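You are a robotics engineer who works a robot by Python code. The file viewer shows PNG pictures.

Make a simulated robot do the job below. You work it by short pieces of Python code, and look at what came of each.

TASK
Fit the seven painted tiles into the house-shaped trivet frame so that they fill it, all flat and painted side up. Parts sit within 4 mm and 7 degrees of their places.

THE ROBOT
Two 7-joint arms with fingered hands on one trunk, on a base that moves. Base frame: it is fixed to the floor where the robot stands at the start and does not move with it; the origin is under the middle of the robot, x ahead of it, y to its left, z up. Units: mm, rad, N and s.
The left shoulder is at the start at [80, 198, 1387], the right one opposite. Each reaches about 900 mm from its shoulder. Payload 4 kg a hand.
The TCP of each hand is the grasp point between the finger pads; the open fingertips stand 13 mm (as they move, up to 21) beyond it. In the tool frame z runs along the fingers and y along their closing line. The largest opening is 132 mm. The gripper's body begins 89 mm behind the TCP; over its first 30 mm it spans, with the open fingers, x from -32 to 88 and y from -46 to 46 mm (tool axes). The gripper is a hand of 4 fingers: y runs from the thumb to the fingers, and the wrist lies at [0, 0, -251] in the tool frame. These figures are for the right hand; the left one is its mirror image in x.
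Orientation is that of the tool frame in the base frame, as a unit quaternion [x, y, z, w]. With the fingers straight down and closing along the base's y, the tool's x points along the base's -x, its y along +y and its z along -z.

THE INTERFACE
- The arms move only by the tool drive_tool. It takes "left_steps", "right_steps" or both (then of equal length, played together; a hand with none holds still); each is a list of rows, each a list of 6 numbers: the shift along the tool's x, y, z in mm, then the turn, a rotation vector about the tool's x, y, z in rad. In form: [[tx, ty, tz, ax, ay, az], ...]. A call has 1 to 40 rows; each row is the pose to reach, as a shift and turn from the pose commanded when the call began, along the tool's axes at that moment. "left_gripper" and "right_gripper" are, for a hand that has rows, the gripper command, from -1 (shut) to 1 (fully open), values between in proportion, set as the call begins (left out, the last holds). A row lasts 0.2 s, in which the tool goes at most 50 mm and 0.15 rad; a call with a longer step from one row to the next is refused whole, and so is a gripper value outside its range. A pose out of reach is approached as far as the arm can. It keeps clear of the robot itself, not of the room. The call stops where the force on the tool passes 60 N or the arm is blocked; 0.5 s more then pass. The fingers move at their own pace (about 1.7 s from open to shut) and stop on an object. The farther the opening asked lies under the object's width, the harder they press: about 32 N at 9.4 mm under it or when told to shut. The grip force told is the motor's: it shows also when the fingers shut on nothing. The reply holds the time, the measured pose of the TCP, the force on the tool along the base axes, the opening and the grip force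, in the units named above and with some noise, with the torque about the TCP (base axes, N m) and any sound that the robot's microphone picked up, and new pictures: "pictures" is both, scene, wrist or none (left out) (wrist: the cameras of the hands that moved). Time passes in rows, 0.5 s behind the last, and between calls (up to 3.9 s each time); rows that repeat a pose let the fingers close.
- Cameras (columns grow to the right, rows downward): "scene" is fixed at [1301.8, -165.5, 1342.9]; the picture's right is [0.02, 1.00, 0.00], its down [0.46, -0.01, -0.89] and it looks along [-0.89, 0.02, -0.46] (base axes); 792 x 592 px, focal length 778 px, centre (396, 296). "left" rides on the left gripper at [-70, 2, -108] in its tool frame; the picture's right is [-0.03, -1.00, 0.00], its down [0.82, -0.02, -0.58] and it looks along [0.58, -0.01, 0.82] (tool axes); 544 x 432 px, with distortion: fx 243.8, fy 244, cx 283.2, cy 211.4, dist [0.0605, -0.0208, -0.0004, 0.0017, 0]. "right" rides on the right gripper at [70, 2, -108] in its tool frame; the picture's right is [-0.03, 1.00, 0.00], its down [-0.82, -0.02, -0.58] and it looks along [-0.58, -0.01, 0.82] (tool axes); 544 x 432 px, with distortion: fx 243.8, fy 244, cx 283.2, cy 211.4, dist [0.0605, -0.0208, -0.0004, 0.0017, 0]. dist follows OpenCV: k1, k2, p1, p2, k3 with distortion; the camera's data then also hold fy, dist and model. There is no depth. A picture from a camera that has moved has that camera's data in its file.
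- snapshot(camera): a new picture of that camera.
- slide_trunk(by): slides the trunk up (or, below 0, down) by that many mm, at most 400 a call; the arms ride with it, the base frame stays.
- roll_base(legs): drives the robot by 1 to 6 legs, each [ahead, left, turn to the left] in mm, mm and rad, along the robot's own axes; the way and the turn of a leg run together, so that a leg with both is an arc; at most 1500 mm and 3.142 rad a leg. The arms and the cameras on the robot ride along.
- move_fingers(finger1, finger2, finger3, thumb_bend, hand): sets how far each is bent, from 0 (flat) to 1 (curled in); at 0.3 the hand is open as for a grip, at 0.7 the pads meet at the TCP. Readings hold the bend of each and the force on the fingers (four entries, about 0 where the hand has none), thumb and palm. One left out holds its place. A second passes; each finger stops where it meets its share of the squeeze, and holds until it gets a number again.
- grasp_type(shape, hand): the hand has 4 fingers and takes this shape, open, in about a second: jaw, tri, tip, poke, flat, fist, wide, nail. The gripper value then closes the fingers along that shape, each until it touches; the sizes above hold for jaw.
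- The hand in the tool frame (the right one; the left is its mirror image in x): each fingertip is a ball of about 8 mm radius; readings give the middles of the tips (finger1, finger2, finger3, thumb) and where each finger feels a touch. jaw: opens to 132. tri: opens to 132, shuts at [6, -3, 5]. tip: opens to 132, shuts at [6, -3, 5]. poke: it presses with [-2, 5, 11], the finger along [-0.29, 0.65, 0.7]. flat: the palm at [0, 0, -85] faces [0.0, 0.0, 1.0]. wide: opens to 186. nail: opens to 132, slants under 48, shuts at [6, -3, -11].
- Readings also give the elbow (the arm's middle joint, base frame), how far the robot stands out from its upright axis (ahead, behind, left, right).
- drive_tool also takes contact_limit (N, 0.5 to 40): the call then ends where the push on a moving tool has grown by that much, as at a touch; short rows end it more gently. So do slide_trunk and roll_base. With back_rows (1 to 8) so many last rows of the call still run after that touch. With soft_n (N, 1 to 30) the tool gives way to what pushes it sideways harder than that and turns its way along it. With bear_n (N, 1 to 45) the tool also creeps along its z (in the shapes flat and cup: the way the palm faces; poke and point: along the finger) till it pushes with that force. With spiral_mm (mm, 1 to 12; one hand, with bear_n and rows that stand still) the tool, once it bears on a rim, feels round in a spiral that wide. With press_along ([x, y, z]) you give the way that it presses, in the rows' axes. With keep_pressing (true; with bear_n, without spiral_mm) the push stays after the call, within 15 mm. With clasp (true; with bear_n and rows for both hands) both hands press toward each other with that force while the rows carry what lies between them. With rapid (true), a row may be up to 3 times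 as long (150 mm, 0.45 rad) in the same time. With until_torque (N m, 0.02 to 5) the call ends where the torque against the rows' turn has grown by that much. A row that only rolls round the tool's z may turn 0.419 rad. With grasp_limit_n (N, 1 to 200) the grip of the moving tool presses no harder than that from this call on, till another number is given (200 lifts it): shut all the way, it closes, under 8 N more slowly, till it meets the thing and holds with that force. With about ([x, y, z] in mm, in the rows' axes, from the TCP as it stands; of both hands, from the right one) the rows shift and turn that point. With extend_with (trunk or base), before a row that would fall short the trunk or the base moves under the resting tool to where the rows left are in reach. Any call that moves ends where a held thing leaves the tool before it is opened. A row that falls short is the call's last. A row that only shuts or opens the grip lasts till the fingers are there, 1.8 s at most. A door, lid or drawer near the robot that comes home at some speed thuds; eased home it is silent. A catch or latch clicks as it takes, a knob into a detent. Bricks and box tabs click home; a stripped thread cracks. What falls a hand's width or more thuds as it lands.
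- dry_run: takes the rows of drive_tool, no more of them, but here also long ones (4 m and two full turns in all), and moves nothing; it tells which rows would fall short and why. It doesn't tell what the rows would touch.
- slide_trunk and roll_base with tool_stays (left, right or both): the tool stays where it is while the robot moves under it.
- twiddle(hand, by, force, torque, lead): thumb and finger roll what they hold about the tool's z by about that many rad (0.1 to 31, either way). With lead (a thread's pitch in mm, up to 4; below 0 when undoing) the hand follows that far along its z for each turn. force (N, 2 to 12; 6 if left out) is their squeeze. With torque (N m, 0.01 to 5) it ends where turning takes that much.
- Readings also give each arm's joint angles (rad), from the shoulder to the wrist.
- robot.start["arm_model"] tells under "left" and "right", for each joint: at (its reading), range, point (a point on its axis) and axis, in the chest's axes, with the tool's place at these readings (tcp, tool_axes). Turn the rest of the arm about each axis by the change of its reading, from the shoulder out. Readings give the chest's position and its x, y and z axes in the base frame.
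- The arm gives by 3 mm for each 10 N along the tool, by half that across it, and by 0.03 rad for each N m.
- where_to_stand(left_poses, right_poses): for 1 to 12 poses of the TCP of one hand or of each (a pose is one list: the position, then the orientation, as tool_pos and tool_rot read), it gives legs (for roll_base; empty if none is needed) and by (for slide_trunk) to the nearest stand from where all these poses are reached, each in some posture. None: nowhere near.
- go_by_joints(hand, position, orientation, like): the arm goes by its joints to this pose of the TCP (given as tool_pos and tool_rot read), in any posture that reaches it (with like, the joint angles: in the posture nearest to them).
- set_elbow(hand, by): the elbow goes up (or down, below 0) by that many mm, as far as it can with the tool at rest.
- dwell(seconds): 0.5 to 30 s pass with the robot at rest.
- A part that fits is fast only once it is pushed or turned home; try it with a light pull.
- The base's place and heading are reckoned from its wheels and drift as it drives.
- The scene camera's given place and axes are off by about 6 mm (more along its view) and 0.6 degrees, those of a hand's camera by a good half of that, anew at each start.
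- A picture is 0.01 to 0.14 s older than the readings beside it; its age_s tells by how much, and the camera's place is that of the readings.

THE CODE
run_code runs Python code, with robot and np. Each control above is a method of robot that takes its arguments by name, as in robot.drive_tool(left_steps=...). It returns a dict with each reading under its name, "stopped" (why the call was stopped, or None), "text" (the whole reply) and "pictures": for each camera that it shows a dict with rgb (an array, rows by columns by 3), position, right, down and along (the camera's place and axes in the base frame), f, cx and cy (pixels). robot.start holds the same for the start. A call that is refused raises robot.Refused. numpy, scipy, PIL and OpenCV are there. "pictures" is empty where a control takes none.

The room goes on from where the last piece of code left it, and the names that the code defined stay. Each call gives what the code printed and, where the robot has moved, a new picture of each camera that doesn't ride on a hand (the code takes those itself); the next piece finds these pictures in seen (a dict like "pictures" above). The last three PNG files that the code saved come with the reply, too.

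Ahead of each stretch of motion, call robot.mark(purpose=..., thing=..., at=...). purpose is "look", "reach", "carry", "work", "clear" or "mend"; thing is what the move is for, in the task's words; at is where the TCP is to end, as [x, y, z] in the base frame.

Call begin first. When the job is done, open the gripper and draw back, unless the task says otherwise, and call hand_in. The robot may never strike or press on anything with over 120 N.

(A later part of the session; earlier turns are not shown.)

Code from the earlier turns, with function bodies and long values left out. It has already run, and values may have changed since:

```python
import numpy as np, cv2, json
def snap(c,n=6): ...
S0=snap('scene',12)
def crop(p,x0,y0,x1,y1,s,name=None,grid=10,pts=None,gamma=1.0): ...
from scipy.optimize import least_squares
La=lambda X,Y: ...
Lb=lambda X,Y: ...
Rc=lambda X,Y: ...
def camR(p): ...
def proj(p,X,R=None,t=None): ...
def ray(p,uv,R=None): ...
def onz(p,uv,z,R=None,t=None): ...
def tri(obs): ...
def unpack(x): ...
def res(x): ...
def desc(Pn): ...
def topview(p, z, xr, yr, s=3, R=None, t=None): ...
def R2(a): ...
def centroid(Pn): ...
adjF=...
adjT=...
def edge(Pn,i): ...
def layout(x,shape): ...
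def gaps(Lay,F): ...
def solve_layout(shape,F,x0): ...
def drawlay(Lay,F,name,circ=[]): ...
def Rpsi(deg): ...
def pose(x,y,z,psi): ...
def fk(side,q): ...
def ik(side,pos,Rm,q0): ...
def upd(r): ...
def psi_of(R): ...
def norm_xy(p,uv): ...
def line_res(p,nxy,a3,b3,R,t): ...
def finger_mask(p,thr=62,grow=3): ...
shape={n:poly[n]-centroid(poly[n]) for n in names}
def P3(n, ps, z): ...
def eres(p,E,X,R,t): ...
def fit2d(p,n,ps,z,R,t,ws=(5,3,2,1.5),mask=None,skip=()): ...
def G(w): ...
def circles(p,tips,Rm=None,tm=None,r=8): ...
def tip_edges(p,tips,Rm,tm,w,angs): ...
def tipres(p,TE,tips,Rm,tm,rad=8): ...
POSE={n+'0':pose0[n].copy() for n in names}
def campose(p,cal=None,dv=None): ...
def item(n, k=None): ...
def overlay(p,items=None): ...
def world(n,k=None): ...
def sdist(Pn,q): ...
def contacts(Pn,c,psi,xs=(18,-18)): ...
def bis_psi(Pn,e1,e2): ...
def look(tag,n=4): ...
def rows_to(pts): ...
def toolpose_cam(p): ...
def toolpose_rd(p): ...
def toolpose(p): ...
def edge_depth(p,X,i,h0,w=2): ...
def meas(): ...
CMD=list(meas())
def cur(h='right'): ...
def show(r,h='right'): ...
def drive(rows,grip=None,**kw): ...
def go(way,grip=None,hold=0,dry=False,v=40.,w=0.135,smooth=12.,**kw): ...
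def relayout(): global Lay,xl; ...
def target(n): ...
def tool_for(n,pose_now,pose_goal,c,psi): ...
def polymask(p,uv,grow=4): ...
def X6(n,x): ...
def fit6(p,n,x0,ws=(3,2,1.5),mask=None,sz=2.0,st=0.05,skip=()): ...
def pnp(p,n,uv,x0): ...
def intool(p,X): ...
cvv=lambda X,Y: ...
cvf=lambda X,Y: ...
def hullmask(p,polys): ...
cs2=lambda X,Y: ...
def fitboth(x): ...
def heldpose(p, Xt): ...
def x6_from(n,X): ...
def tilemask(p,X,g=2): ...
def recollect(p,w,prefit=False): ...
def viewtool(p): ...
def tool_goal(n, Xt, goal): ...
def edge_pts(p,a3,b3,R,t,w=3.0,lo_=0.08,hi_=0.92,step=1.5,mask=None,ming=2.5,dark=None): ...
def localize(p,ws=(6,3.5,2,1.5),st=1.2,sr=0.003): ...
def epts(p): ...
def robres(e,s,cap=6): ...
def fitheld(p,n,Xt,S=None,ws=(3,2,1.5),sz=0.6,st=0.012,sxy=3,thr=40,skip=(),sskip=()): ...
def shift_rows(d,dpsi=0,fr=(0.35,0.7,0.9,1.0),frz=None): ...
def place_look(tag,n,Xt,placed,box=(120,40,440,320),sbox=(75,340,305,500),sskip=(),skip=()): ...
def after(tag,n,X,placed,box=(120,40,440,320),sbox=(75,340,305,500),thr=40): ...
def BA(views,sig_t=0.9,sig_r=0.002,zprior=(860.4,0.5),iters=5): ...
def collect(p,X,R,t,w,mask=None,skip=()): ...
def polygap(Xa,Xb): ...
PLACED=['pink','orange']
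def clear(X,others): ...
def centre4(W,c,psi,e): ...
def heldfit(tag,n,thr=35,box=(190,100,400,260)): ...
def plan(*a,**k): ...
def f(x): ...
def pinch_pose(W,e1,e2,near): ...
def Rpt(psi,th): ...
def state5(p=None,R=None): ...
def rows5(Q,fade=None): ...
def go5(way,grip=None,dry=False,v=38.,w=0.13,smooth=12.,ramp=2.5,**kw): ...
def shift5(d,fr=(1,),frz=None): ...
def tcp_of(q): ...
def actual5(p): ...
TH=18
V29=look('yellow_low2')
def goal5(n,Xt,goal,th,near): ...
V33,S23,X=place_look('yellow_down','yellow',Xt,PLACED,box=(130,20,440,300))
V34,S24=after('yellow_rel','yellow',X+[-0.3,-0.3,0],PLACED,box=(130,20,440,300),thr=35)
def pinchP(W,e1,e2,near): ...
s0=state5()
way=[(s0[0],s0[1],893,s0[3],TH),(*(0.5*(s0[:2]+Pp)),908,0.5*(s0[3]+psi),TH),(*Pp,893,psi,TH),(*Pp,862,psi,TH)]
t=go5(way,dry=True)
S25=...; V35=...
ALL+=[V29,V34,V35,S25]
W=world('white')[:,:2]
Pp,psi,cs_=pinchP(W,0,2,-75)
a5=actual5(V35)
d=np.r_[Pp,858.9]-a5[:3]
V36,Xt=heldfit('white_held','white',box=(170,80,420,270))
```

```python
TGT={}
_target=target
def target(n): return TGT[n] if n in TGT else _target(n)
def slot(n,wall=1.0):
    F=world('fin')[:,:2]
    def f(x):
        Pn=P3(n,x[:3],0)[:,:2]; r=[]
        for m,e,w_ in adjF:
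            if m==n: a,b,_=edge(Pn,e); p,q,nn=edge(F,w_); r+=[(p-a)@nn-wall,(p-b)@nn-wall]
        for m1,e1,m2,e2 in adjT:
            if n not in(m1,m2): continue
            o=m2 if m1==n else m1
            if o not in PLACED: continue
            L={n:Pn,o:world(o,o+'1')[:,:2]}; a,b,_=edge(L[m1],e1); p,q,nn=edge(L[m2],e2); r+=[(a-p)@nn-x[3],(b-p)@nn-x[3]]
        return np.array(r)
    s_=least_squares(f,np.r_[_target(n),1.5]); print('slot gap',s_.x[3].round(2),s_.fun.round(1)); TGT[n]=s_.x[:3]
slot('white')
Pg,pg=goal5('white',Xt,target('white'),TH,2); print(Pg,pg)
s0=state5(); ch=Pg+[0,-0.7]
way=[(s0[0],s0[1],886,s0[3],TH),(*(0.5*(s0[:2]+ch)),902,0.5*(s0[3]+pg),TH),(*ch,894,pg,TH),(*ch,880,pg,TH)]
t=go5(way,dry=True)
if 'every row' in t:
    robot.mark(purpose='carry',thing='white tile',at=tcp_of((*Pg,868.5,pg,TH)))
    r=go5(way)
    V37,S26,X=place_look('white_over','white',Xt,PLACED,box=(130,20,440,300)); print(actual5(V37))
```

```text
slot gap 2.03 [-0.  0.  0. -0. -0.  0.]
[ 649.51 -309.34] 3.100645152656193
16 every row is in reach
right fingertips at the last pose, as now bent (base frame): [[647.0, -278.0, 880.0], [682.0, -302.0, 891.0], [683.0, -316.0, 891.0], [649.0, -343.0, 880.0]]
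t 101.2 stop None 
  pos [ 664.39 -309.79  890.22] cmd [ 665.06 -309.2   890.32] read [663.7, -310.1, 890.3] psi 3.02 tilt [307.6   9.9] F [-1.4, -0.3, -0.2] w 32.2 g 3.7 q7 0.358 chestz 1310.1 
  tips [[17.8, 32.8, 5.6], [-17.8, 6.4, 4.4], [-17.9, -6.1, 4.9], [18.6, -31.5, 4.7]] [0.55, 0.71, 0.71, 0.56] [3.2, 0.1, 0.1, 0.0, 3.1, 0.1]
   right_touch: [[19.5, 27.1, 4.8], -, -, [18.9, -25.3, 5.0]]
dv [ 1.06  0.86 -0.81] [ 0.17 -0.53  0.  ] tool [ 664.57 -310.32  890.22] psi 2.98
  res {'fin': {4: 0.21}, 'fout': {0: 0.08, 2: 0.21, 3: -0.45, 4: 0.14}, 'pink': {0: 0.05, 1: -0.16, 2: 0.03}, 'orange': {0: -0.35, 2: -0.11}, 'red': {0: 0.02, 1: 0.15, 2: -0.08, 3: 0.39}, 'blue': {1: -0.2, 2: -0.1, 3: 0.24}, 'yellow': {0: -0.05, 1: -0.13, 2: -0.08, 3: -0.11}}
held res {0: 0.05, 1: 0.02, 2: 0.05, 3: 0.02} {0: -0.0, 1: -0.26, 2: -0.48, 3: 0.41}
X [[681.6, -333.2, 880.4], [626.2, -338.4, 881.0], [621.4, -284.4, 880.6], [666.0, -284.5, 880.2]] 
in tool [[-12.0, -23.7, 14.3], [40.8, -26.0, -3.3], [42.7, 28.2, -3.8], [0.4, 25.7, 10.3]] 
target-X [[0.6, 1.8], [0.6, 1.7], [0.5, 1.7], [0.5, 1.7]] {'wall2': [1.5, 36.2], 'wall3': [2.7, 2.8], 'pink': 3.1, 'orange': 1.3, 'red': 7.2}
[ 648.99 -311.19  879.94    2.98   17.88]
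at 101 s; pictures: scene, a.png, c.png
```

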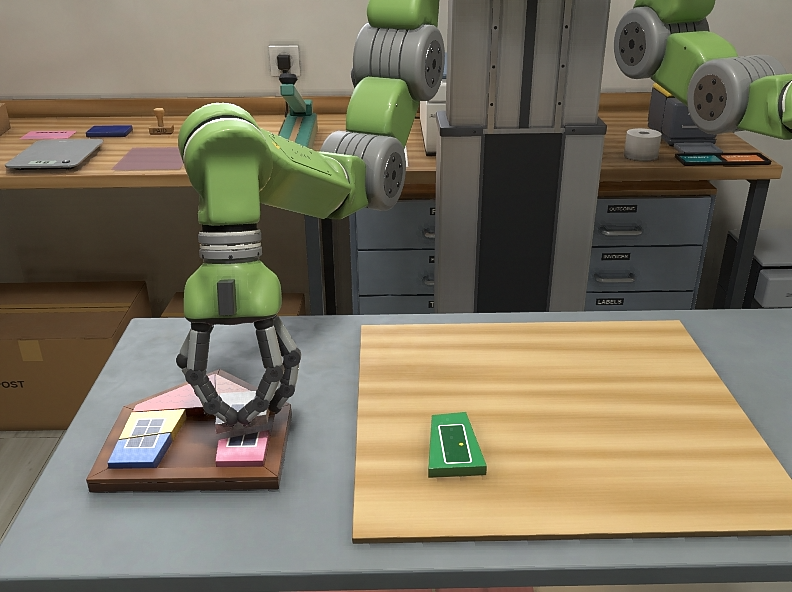

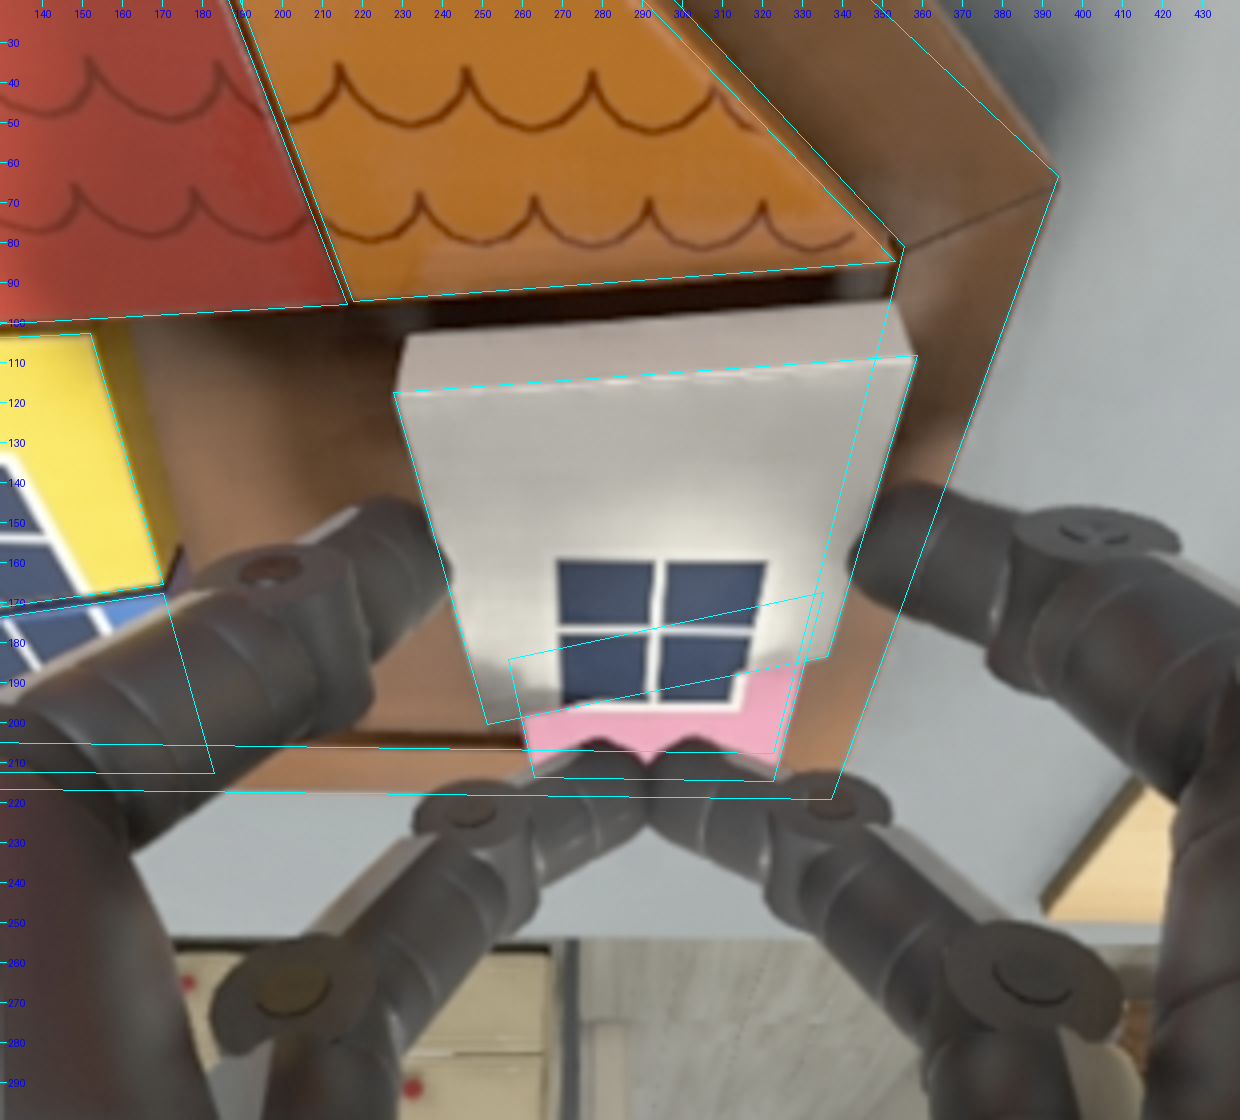

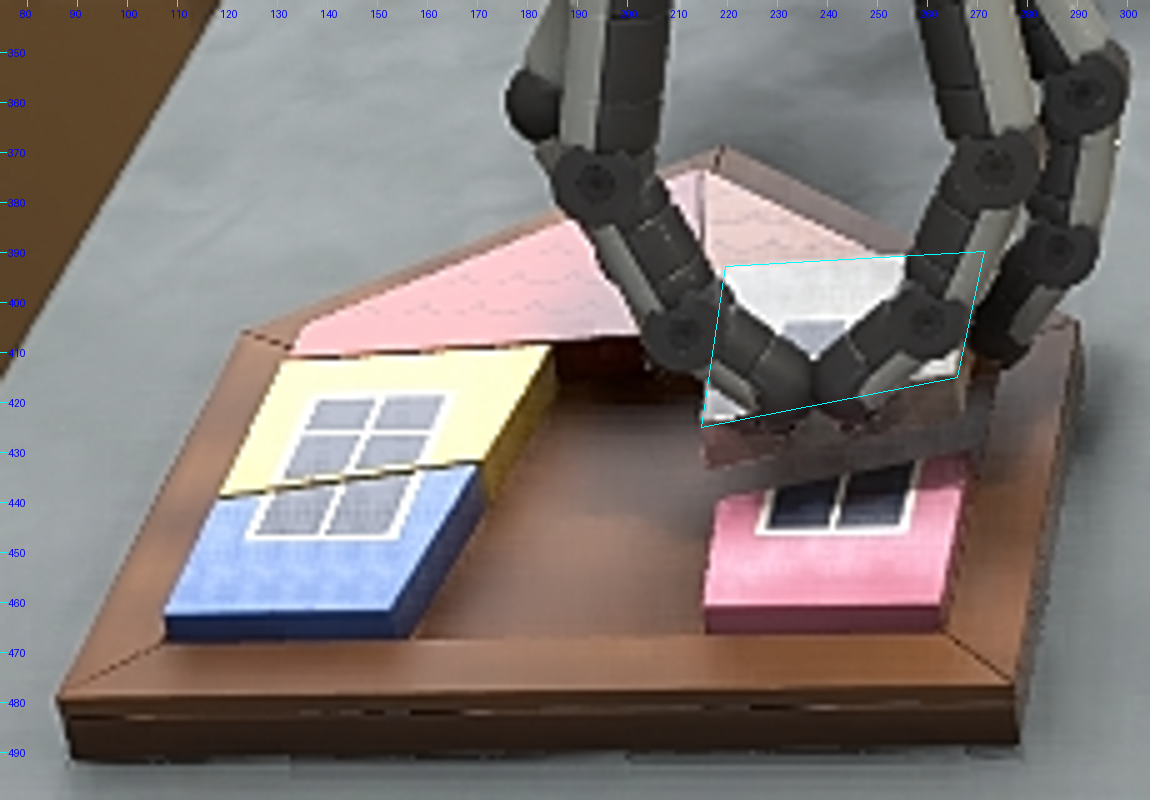

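```python
Xt=intool(V37,X)
r=drive(shift5([0.9,1.4,-11.4],fr=(0.6,1,1,1,1),frz=(0.25,0.52,0.76,0.92,1)),contact_limit=2)
V38,S27,X=place_look('white_down','white',Xt,PLACED,box=(130,20,440,300)); print(actual5(V38))
```

```text
t 102.7 stop None 
  pos [ 665.33 -308.85  878.52] cmd [ 665.96 -307.8   878.92] read [664.9, -309.1, 879.0] psi 3.11 tilt [306.2  18.7] F [0.5, 0.3, -1.7] w 32.2 g 3.6 q7 0.384 chestz 1310.1 
  tips [[17.8, 32.8, 5.6], [-17.8, 6.4, 4.4], [-17.9, -6.1, 4.9], [18.6, -31.5, 4.7]] [0.55, 0.71, 0.71, 0.56] [3.2, 0.0, 0.1, 0.2, 3.2, 0.0]
   right_touch: [[18.8, 27.0, 5.6], -, -, [18.9, -24.9, 5.3]]
dv [ 1.45 -0.1  -2.  ] [ 0.31  0.77 -0.02] tool [ 665.64 -308.08  878.5 ] psi 2.99
  res {'fin': {4: 0.17}, 'fout': {0: 0.11, 2: 0.14, 3: -0.55, 4: 0.13}, 'pink': {0: 0.03, 1: 0.14, 2: 0.1}, 'orange': {0: -0.34, 2: -0.17}, 'red': {0: 0.1, 1: 0.11, 2: -0.19, 3: 0.23}, 'blue': {1: -0.26, 2: -0.14, 3: -0.15}, 'yellow': {0: -0.03, 1: -0.13, 2: -0.15, 3: -0.14}}
held res {0: 0.08, 1: 0.02, 2: 0.07, 3: -0.04} {0: 0.03, 1: -0.12, 2: -0.66, 3: 0.01}
X [[682.6, -330.9, 868.6], [627.3, -336.2, 869.1], [622.3, -282.2, 869.4], [666.9, -282.2, 868.9]] 
in tool [[-12.0, -23.7, 14.2], [40.7, -26.1, -3.4], [42.7, 28.1, -4.1], [0.4, 25.8, 10.0]] 
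target-X [[-0.5, -0.6], [-0.5, -0.6], [-0.4, -0.5], [-0.4, -0.6]] {'wall2': [0.8, 35.5], 'wall3': [0.4, 0.4], 'pink': 1.3, 'orange': 2.5}
[ 650.06 -308.86  868.21    2.99   17.88]
at 103 s; pictures: scene, a.png, c.png
```

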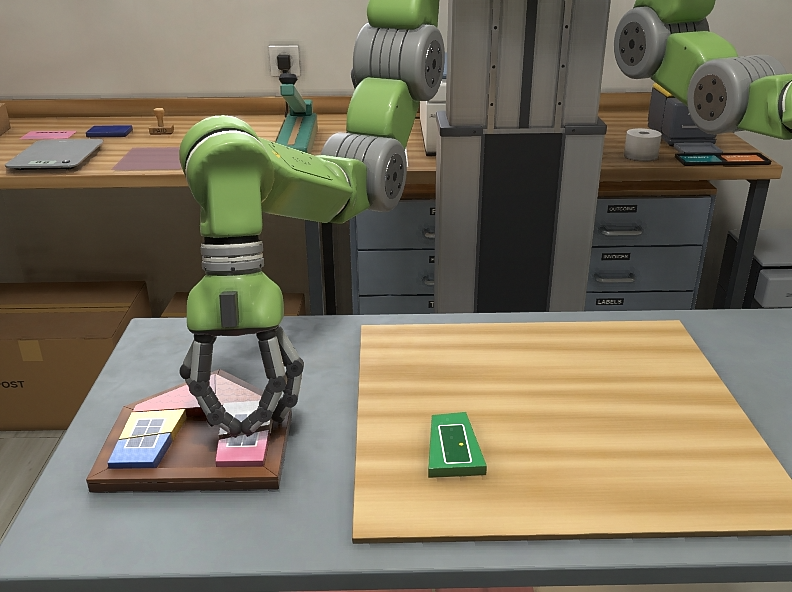

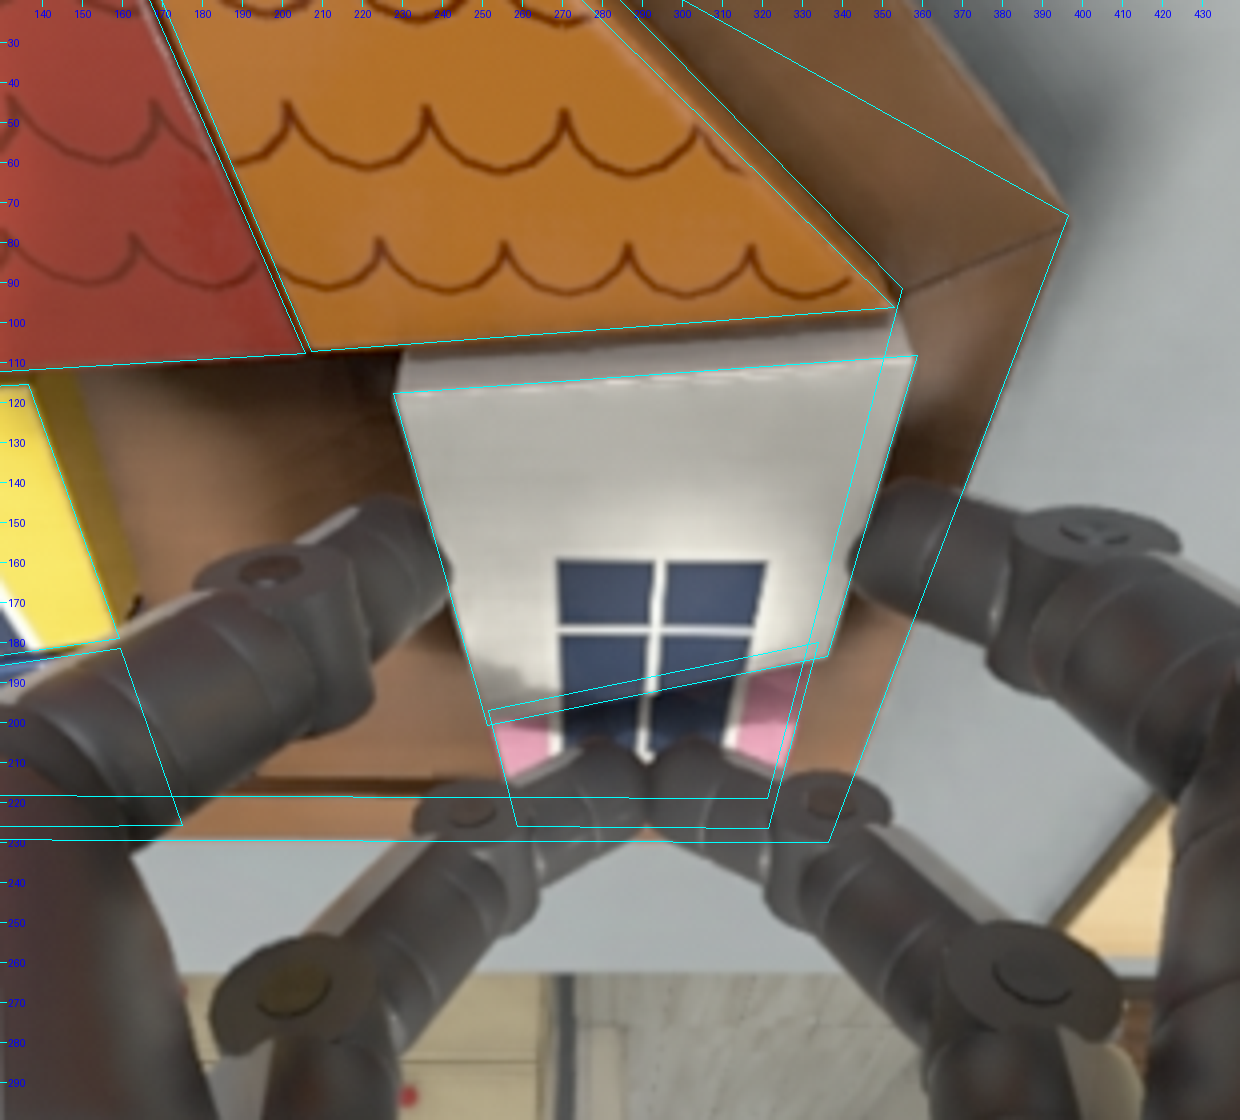

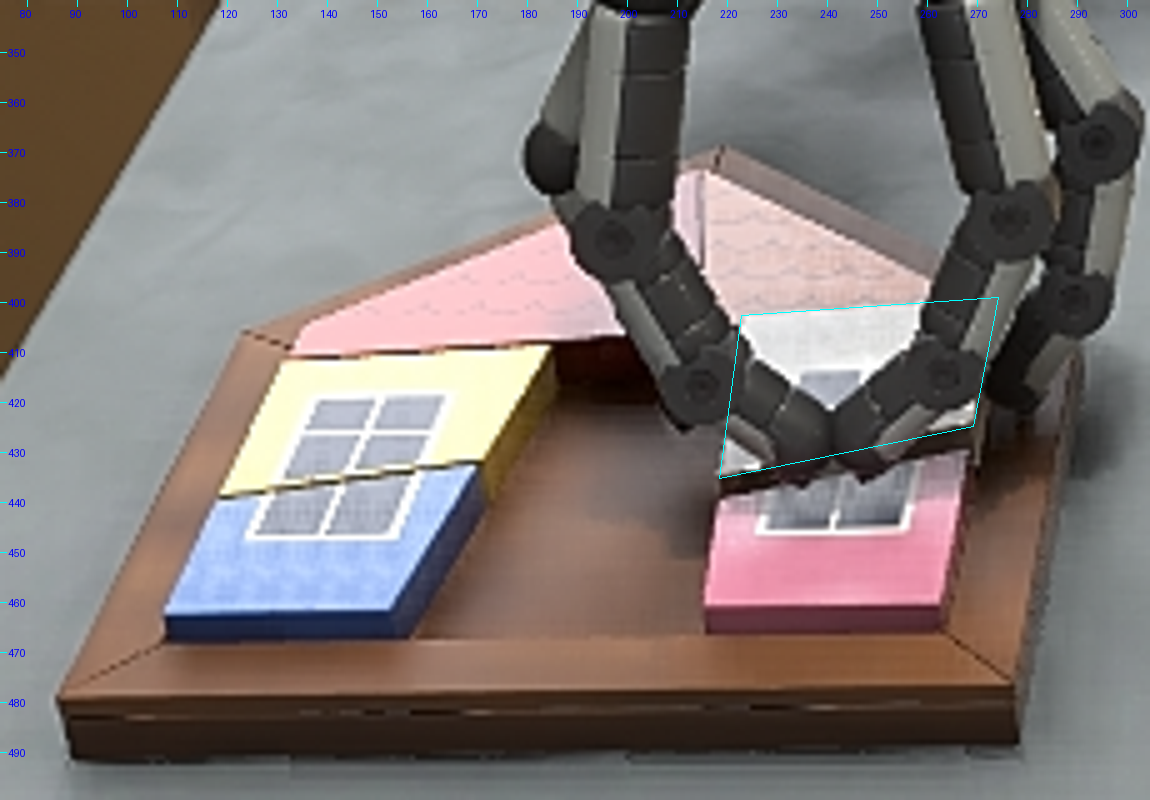

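```python
r=drive(shift5([-0.3,-0.9,0.0]))
robot.mark(purpose='clear',thing='white tile',at=list(CMD[0]))
r=drive([[0]*6],grip=G(64))
V39,S28=after('white_rel','white',X+[-0.3,-0.9,0],PLACED,box=(130,20,440,300),thr=35); print(actual5(V39))
```

```text
t 103.0 stop None 
  pos [ 665.23 -309.05  878.42] cmd [ 665.66 -308.7   878.92] read [664.8, -309.3, 878.9] psi 3.11 tilt [307.3  18.8] F [-1.0, -0.3, -0.7] w 32.2 g 3.6 q7 0.384 chestz 1310.1 
  tips [[17.8, 32.8, 5.6], [-17.8, 6.4, 4.4], [-17.9, -6.1, 4.9], [18.6, -31.5, 4.7]] [0.55, 0.71, 0.71, 0.56] [3.3, 0.1, 0.0, 0.1, 3.1, 0.2]
   right_touch: [[19.2, 26.7, 4.7], -, -, [19.5, -24.9, 5.1]]
t 104.9 stop None 
  pos [ 665.15 -309.23  878.3 ] cmd [ 665.66 -308.7   878.92] read [664.5, -310.1, 878.9] psi 3.16 tilt [307.6  20. ] F [0.1, -0.1, -0.5] w 64.5 g 0.0 q7 0.384 chestz 1310.1 
  tips [[17.1, 42.2, 5.4], [-18.4, 40.7, 4.5], [-18.7, -40.4, 5.0], [19.3, -40.4, 5.2]] [0.49, 0.51, 0.51, 0.51] [0.5, 0.1, 0.1, 0.0, 0.0, 0.0]
   right_touch: [[23.3, 42.2, 13.6], -, -, -]
dv [-0.93  2.15 -2.42] [ 0.02  0.53 -0.7 ] tool [ 665.17 -308.7   877.6 ] psi 3.03
  res {'fin': {4: 0.63}, 'fout': {0: 0.15, 2: 0.04, 3: -0.24, 4: 0.04}, 'pink': {0: 0.11, 1: -0.19, 2: 0.15}, 'orange': {0: -0.46, 2: -0.2}, 'red': {0: 0.12, 1: 0.14, 2: -0.13, 3: 0.38}, 'blue': {1: -0.23, 2: -0.15}, 'yellow': {0: 0.09, 1: -0.07, 2: -0.14, 3: -0.13}}
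err 0.3244938656517581 X [[682.3, -332.4, 864.5], [627.0, -337.8, 864.5], [621.9, -283.8, 864.5], [666.5, -283.7, 864.5]] 
target-X [[-0.2, 0.9], [-0.2, 1.0], [-0.0, 1.1], [-0.0, 0.9]] {'wall2': [1.5, 36.1], 'wall3': [1.9, 2.1], 'pink': 2.1, 'orange': 2.0, 'red': 7.8}
[ 649.59 -309.5   867.33    3.03   17.83]
at 105 s; pictures: scene, a.png, c.png
```

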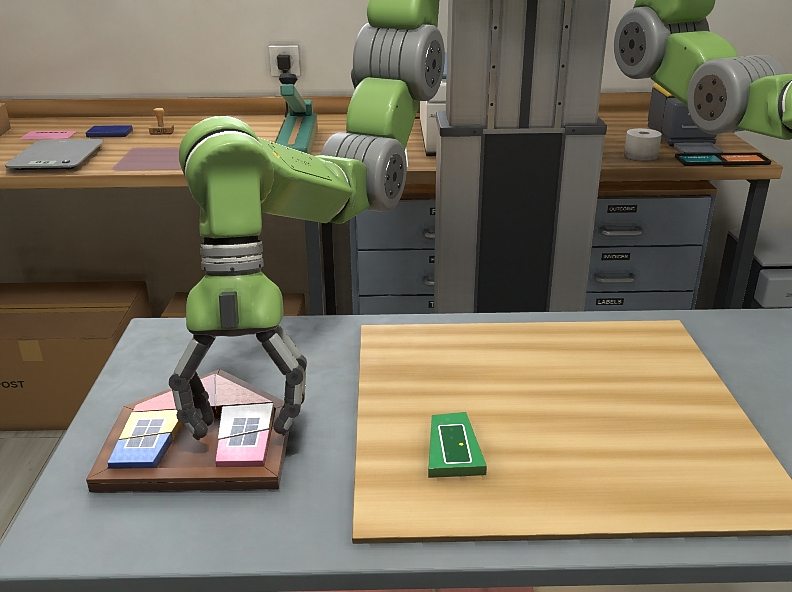

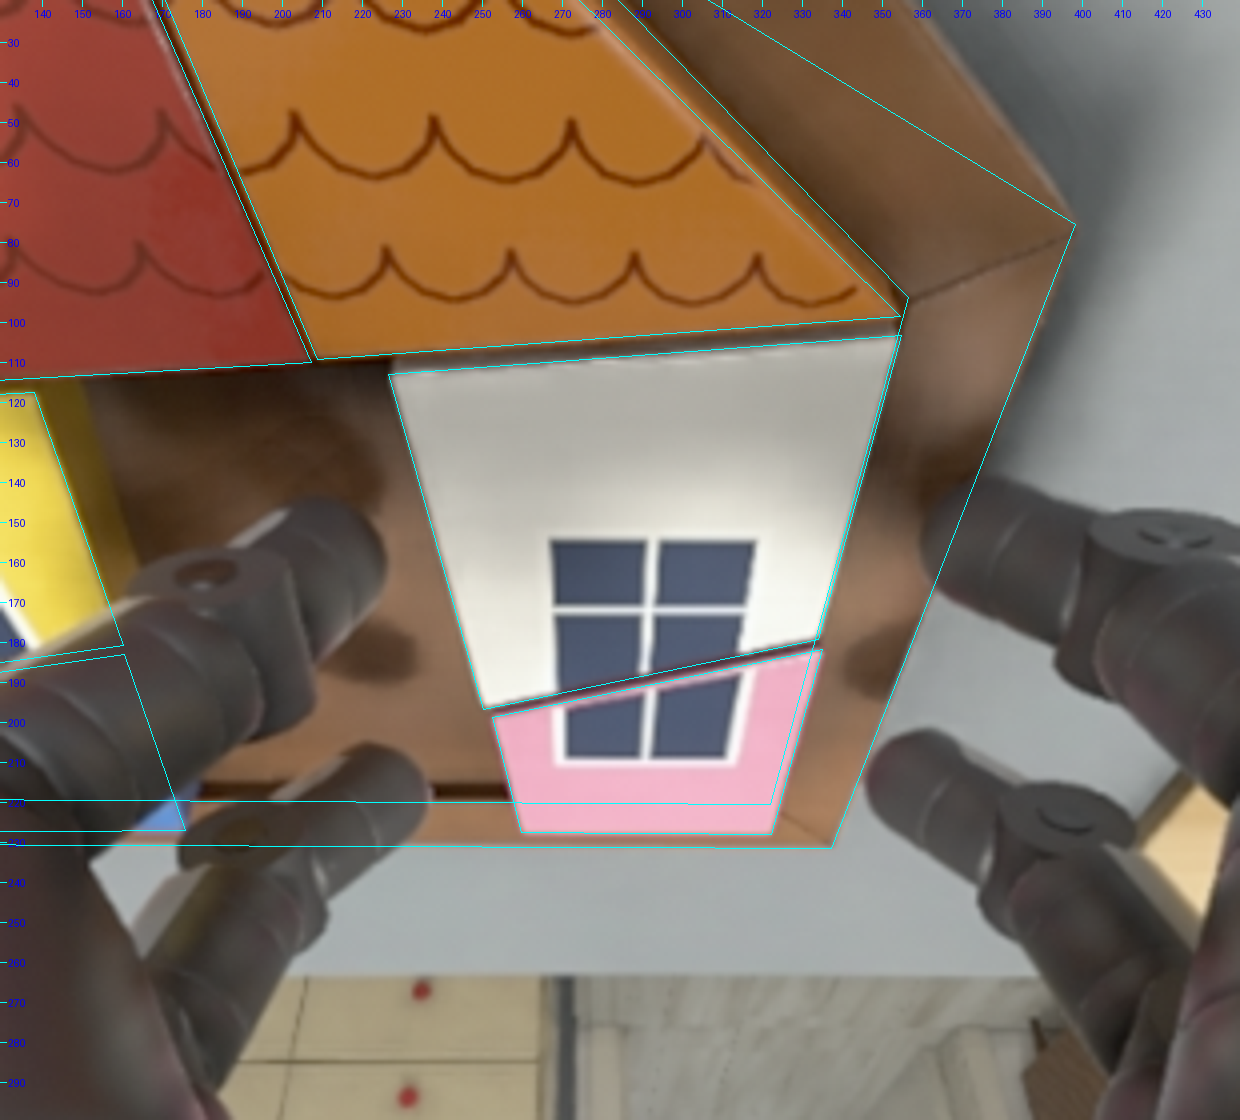

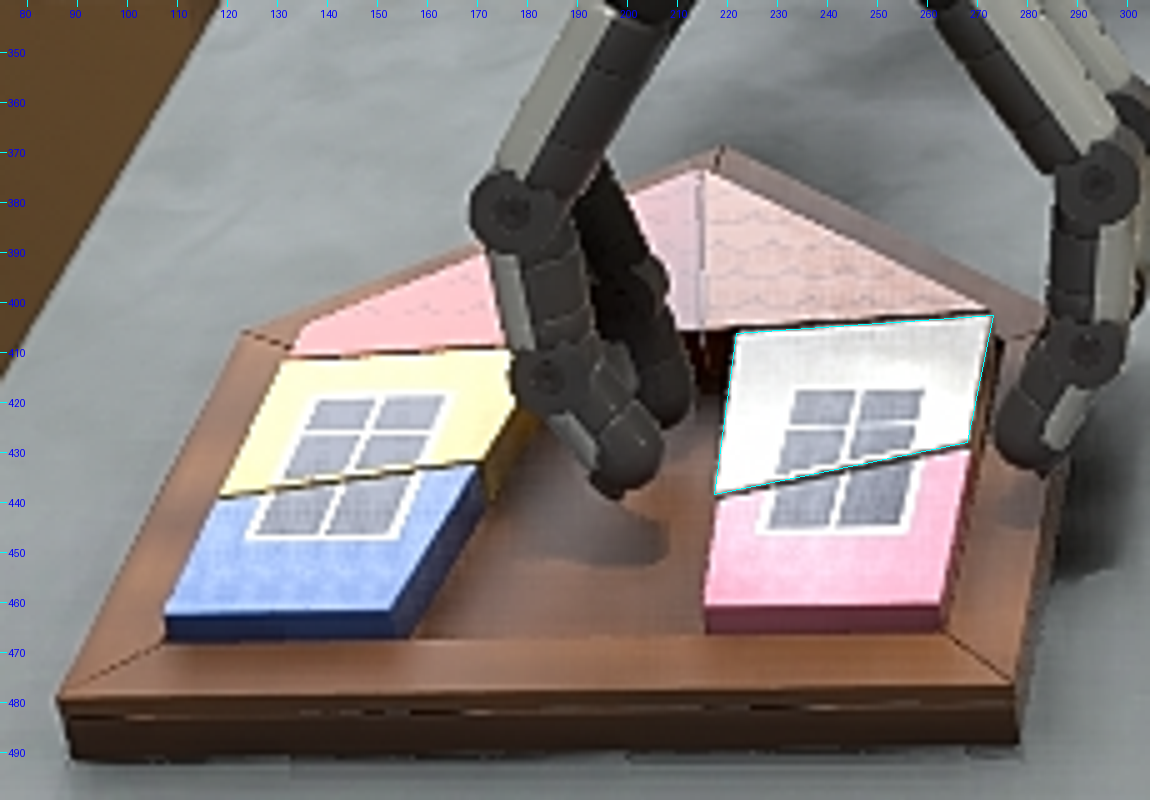

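```python
PLACED.append('white')
W=world('green')[:,:2]; Pp,psi,cs_=pinchP(W,0,2,-85); print(Pp,centroid(W),psi,cs_)
s0=state5()
way=[(s0[0],s0[1]+1,893,s0[3],TH),(*(0.5*(s0[:2]+Pp)),903,0.5*(s0[3]+psi),TH),(*Pp,893,psi,TH),(*Pp,862,psi,TH)]
t=go5(way,dry=True)
if 'every row' in t:
    robot.mark(purpose='reach',thing='green door tile',at=tcp_of((*Pp,858.8,psi,TH)))
    r=go5(way,grip=G(100))
    V40=look('green_low'); V40['items']=[item('green')]; localize(V40,ws=(6,4,2.5,1.5),st=1.0,sr=0.002)
    print(actual5(V40),state5())
    crop(V40,100,40,480,330,3,'a.png',pts=overlay(V40),gamma=0.8)
    S29=snap('scene',6); S29['items']=[item('fin'),item('fout')]+[item(m,m+'1') for m in PLACED]
    crop(S29,75,355,305,505,5,'c.png',pts=overlay(S29))
```

```text
[682.84 -96.63] [685.75 -96.09] -85.07142974776383 [(18, np.float64(51.4), 'edge', 2, np.float64(25.0), np.float64(31.7)), (18, np.float64(-51.4), 'edge', 0, np.float64(15.8), np.float64(21.3))]
16 every row is in reach
right fingertips at the last pose, as now bent (base frame): [[723.0, -94.0, 862.0], [724.0, -128.0, 873.0], [645.0, -135.0, 873.0], [642.0, -100.0, 862.0]]
t 108.6 stop None 
  pos [ 682.49 -111.35  872.49] cmd [ 684.17 -112.15  872.32] read [683.0, -111.6, 872.6] psi -85.06 tilt [  24.7 -308.9] F [-0.2, 0.3, 0.7] w 97.8 g 0.0 q7 2.147 chestz 1310.7 
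  tips [[17.1, 58.0, 5.6], [-17.6, 57.7, 5.7], [-18.2, -56.4, 5.7], [19.7, -57.5, 4.6]] [0.4, 0.4, 0.4, 0.41] [0.0, 0.0, 0.1, 0.0, 0.0, 0.0]
dv [-0.01 -0.39 -0.01] [ 1.18 -0.83  0.33] tool [ 683.67 -112.19  872.82] psi -85.06
  res {'green': {0: -0.03, 1: -0.03, 2: -0.01, 3: -0.01}}
[682.31 -96.68 862.48 -85.06  18.06] [682.84 -96.63 862.   -85.07  18.  ]
at 109 s; pictures: scene, a.png, c.png
```

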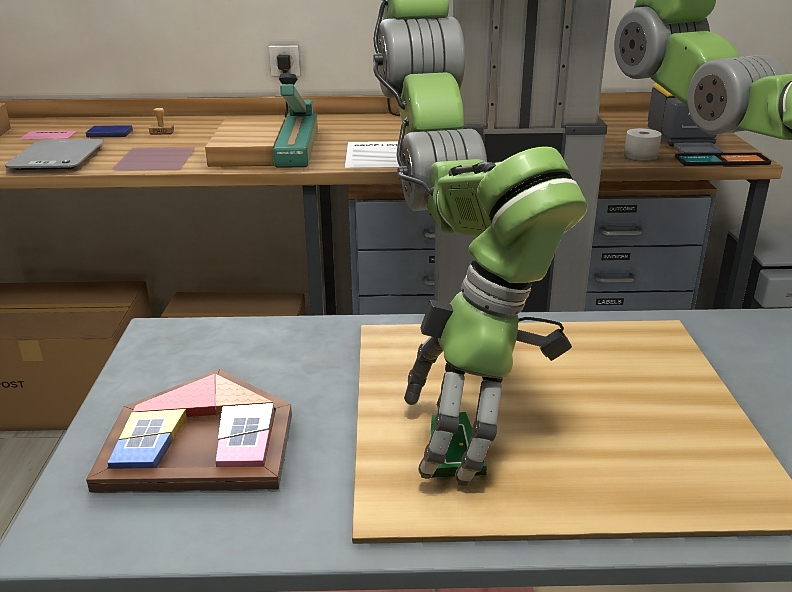

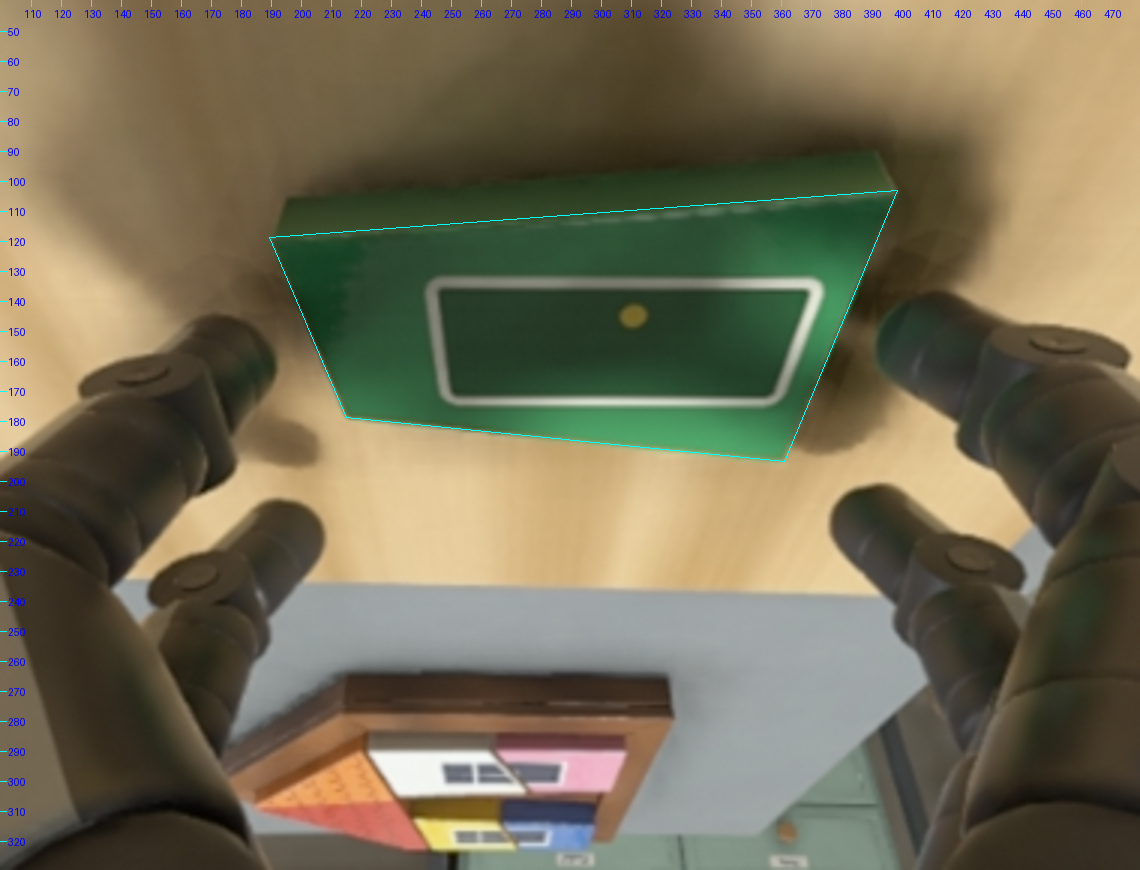

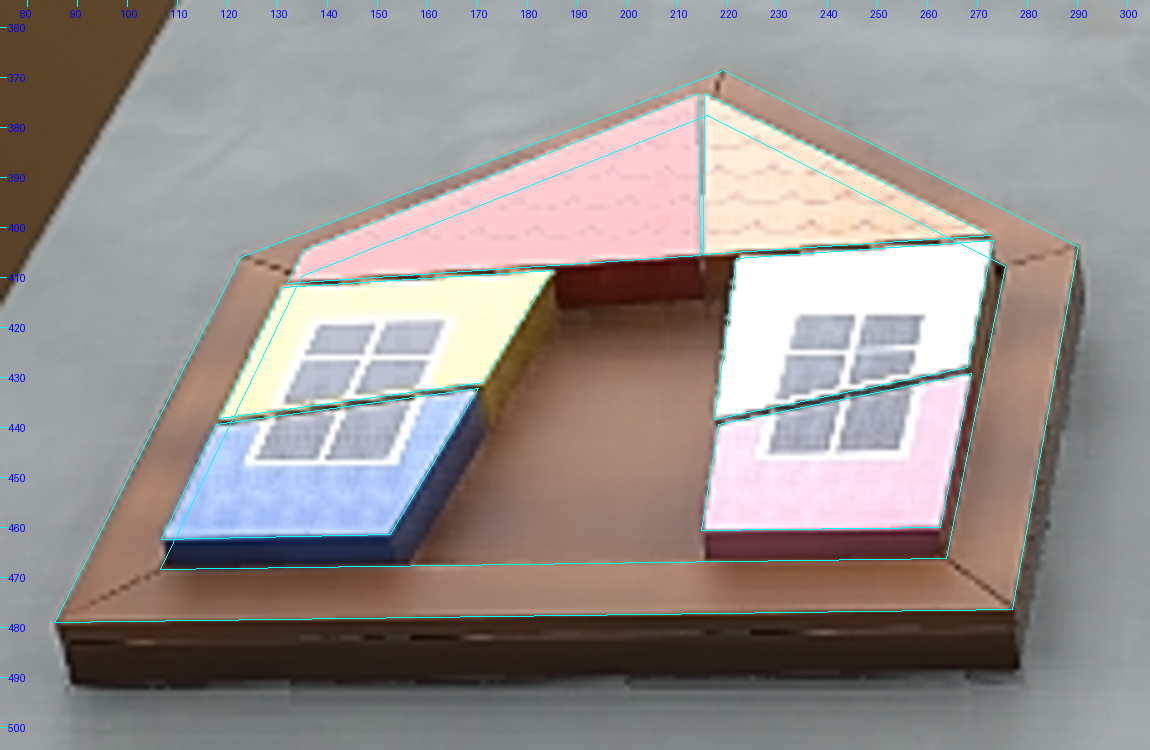

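```python
recollect(V39,1.5); recollect(S29,1.0); recollect(V40,1.5); ALL+=[V39,V40,S29]; BA(ALL,iters=4)
for p in ALL: recollect(p,1.3 if 'dist' in p else 1.1)
BA(ALL,iters=4); print(relayout()); print(desc(shape['green'])); slot('green',1.2)
print(clear(P3('green',target('green'),0),[]))
W=world('green')[:,:2]; Pp,psi,cs_=pinchP(W,0,2,-85)
a5=actual5(V40); d=np.r_[Pp,859.0]-a5[:3]; print(d)
r=drive(shift5(d)*15,grip=-1,grasp_limit_n=3.5)
V41,Xt=heldfit('green_held','green',box=(150,80,430,270)); print(actual5(V41))
```

```text
cost 308.0 he [3.  2.9 8.4] [-2.39 -3.79 -2.46] sd [0.7 0.6 1.4] [0.24 0.26 0.4 ] z [859.75 857.44 864.51] [0.38 0.45 0.44]
cost 304.8 he [3.  2.9 8.4] [-2.4  -3.79 -2.45] sd [0.7 0.6 1.4] [0.24 0.26 0.4 ] z [859.75 857.44 864.51] [0.38 0.45 0.44]
[1.48 1.1 ]
len [37.2  89.01 56.68 86.31] dir [ 97.3    7.34 -87.63 174.44] ang [102.86  90.04  85.04  82.07] area -4078
slot gap 1.31 [ 0.8  0.1 -0.5 -0.3  0.1  0.1  0.2  0.5 -0.5 -0.6  0.6  0.5]
{'wall4': [1.3, 2.0], 'pink': 1.5, 'orange': 2.1, 'red': 1.8, 'blue': 1.4, 'yellow': 0.8, 'white': 0.7}
[ 0.63  0.08 -3.47]
t 112.0 stop None 
  pos [ 684.1  -110.68  869.86] cmd [ 684.8  -112.07  868.84] read [684.1, -110.6, 869.6] psi -85.10 tilt [  24.8 -309.2] F [-1.1, 0.0, 0.2] w 58.3 g 0.1 q7 2.164 chestz 1310.7 
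  tips [[17.4, 47.4, 5.7], [-18.2, 13.4, 6.0], [-17.9, -13.0, 5.5], [19.4, -57.0, 5.5]] [0.47, 0.67, 0.67, 0.43] [0.0, 0.1, 0.0, 0.0, 0.2, 0.0]
[[2.4, -45.1, 9.2], [37.7, -47.1, -2.3], [42.4, 41.7, -4.0], [-11.5, 40.0, 13.6]] 0.34933959536788795 [ -2.45   0.78   0.01 860.41] camz 870.0247673838232
[682.75 -95.18 859.48 -85.1   18.07]
at 112 s; pictures: scene, a.png
```

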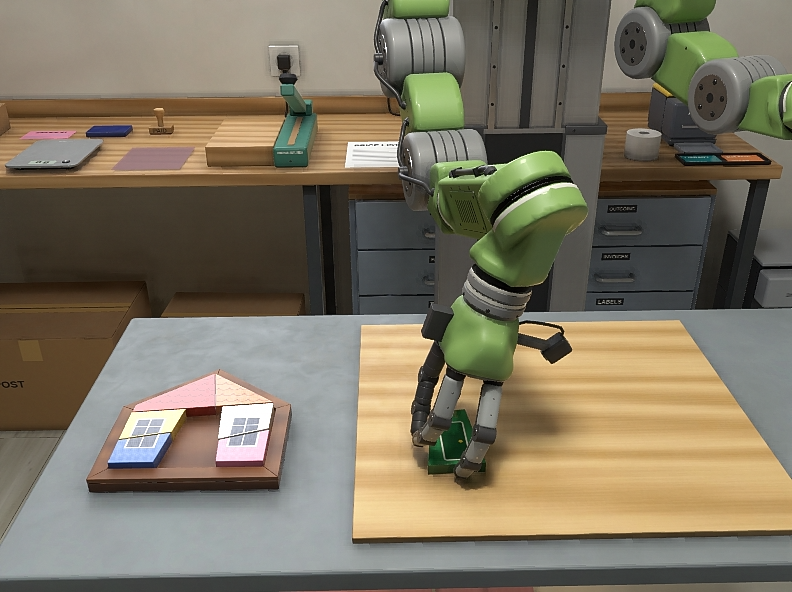

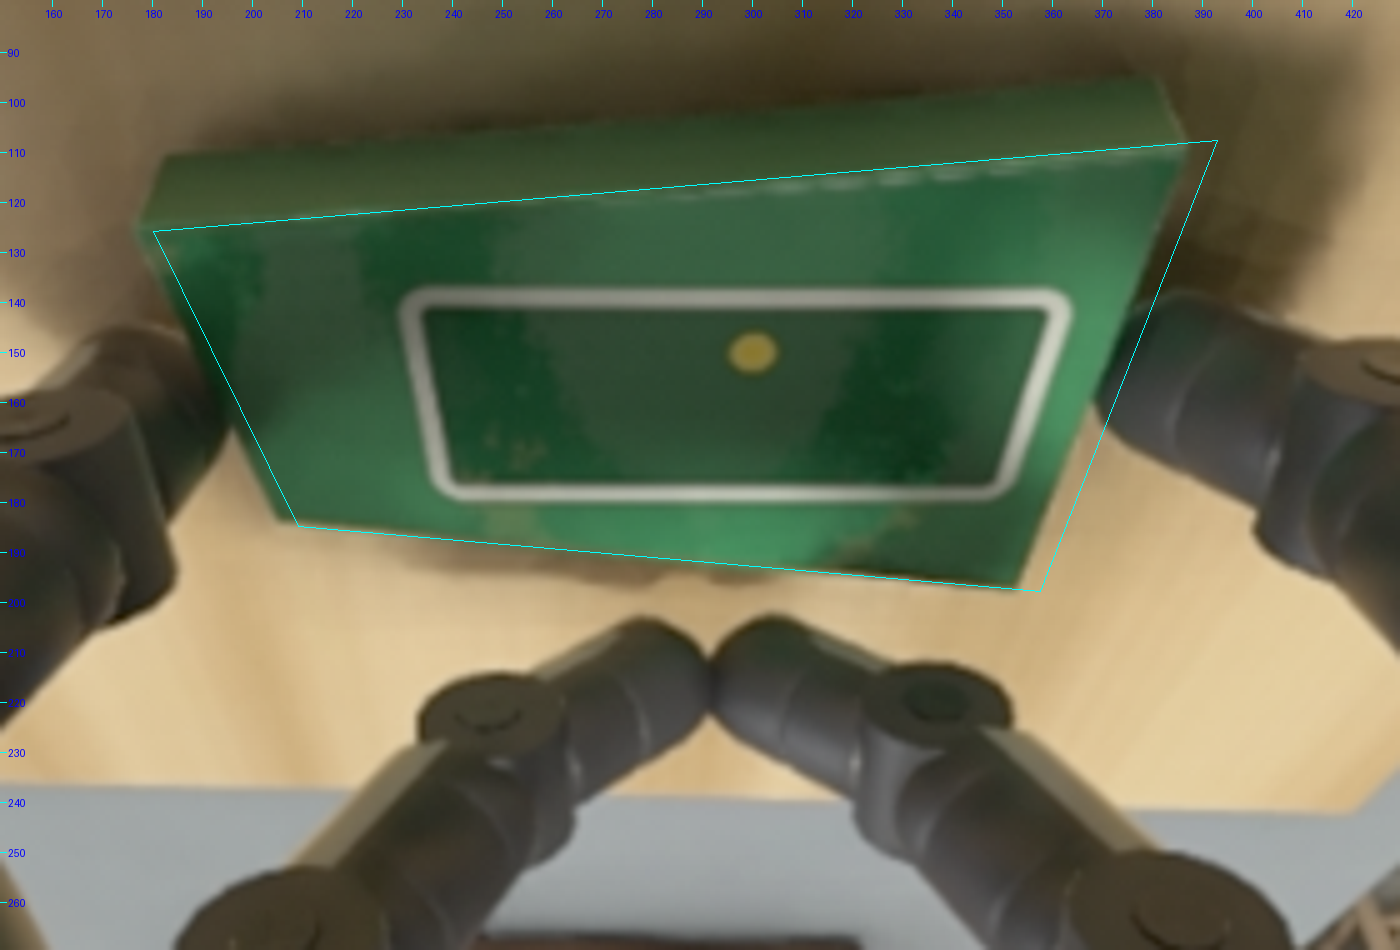

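```python
r=upd(robot.dwell(seconds=0.8)); show(r)
POSE['green0']=POSE['green0']+[-4.5,0,0]
S0['items']=[i for i in S0['items']]
V42,Xt=heldfit('green_held2','green',box=(150,80,430,270)); print(actual5(V42))
POSE['green0']=POSE['green0']-[-4.5,0,0]
```

```text
t 113.2 stop None 
  pos [ 684.14 -111.18  869.82] cmd [ 684.8  -112.07  868.84] read [684.1, -111.1, 869.6] psi -85.09 tilt [  25.8 -308.5] F [-0.8, 0.7, 0.3] w 53.2 g 3.3 q7 2.162 chestz 1310.7 
  tips [[17.7, 48.1, 5.6], [-18.1, 6.5, 4.7], [-18.2, -6.0, 5.1], [19.0, -51.3, 4.9]] [0.46, 0.71, 0.71, 0.45] [4.8, 0.0, 0.0, 0.0, 5.0, 0.1]
   right_touch: [[18.6, 41.9, 5.0], -, -, [18.9, -46.3, 3.9]]
[[1.7, -47.5, 10.8], [37.0, -49.8, -0.7], [42.1, 39.1, -2.5], [-11.8, 37.6, 15.1]] 0.5062701546438422 [ -0.33  -0.86   0.02 859.1 ] camz 870.0313285886668
[682.8  -95.67 859.49 -85.09  18.03]
at 113 s; pictures: scene, a.png
```

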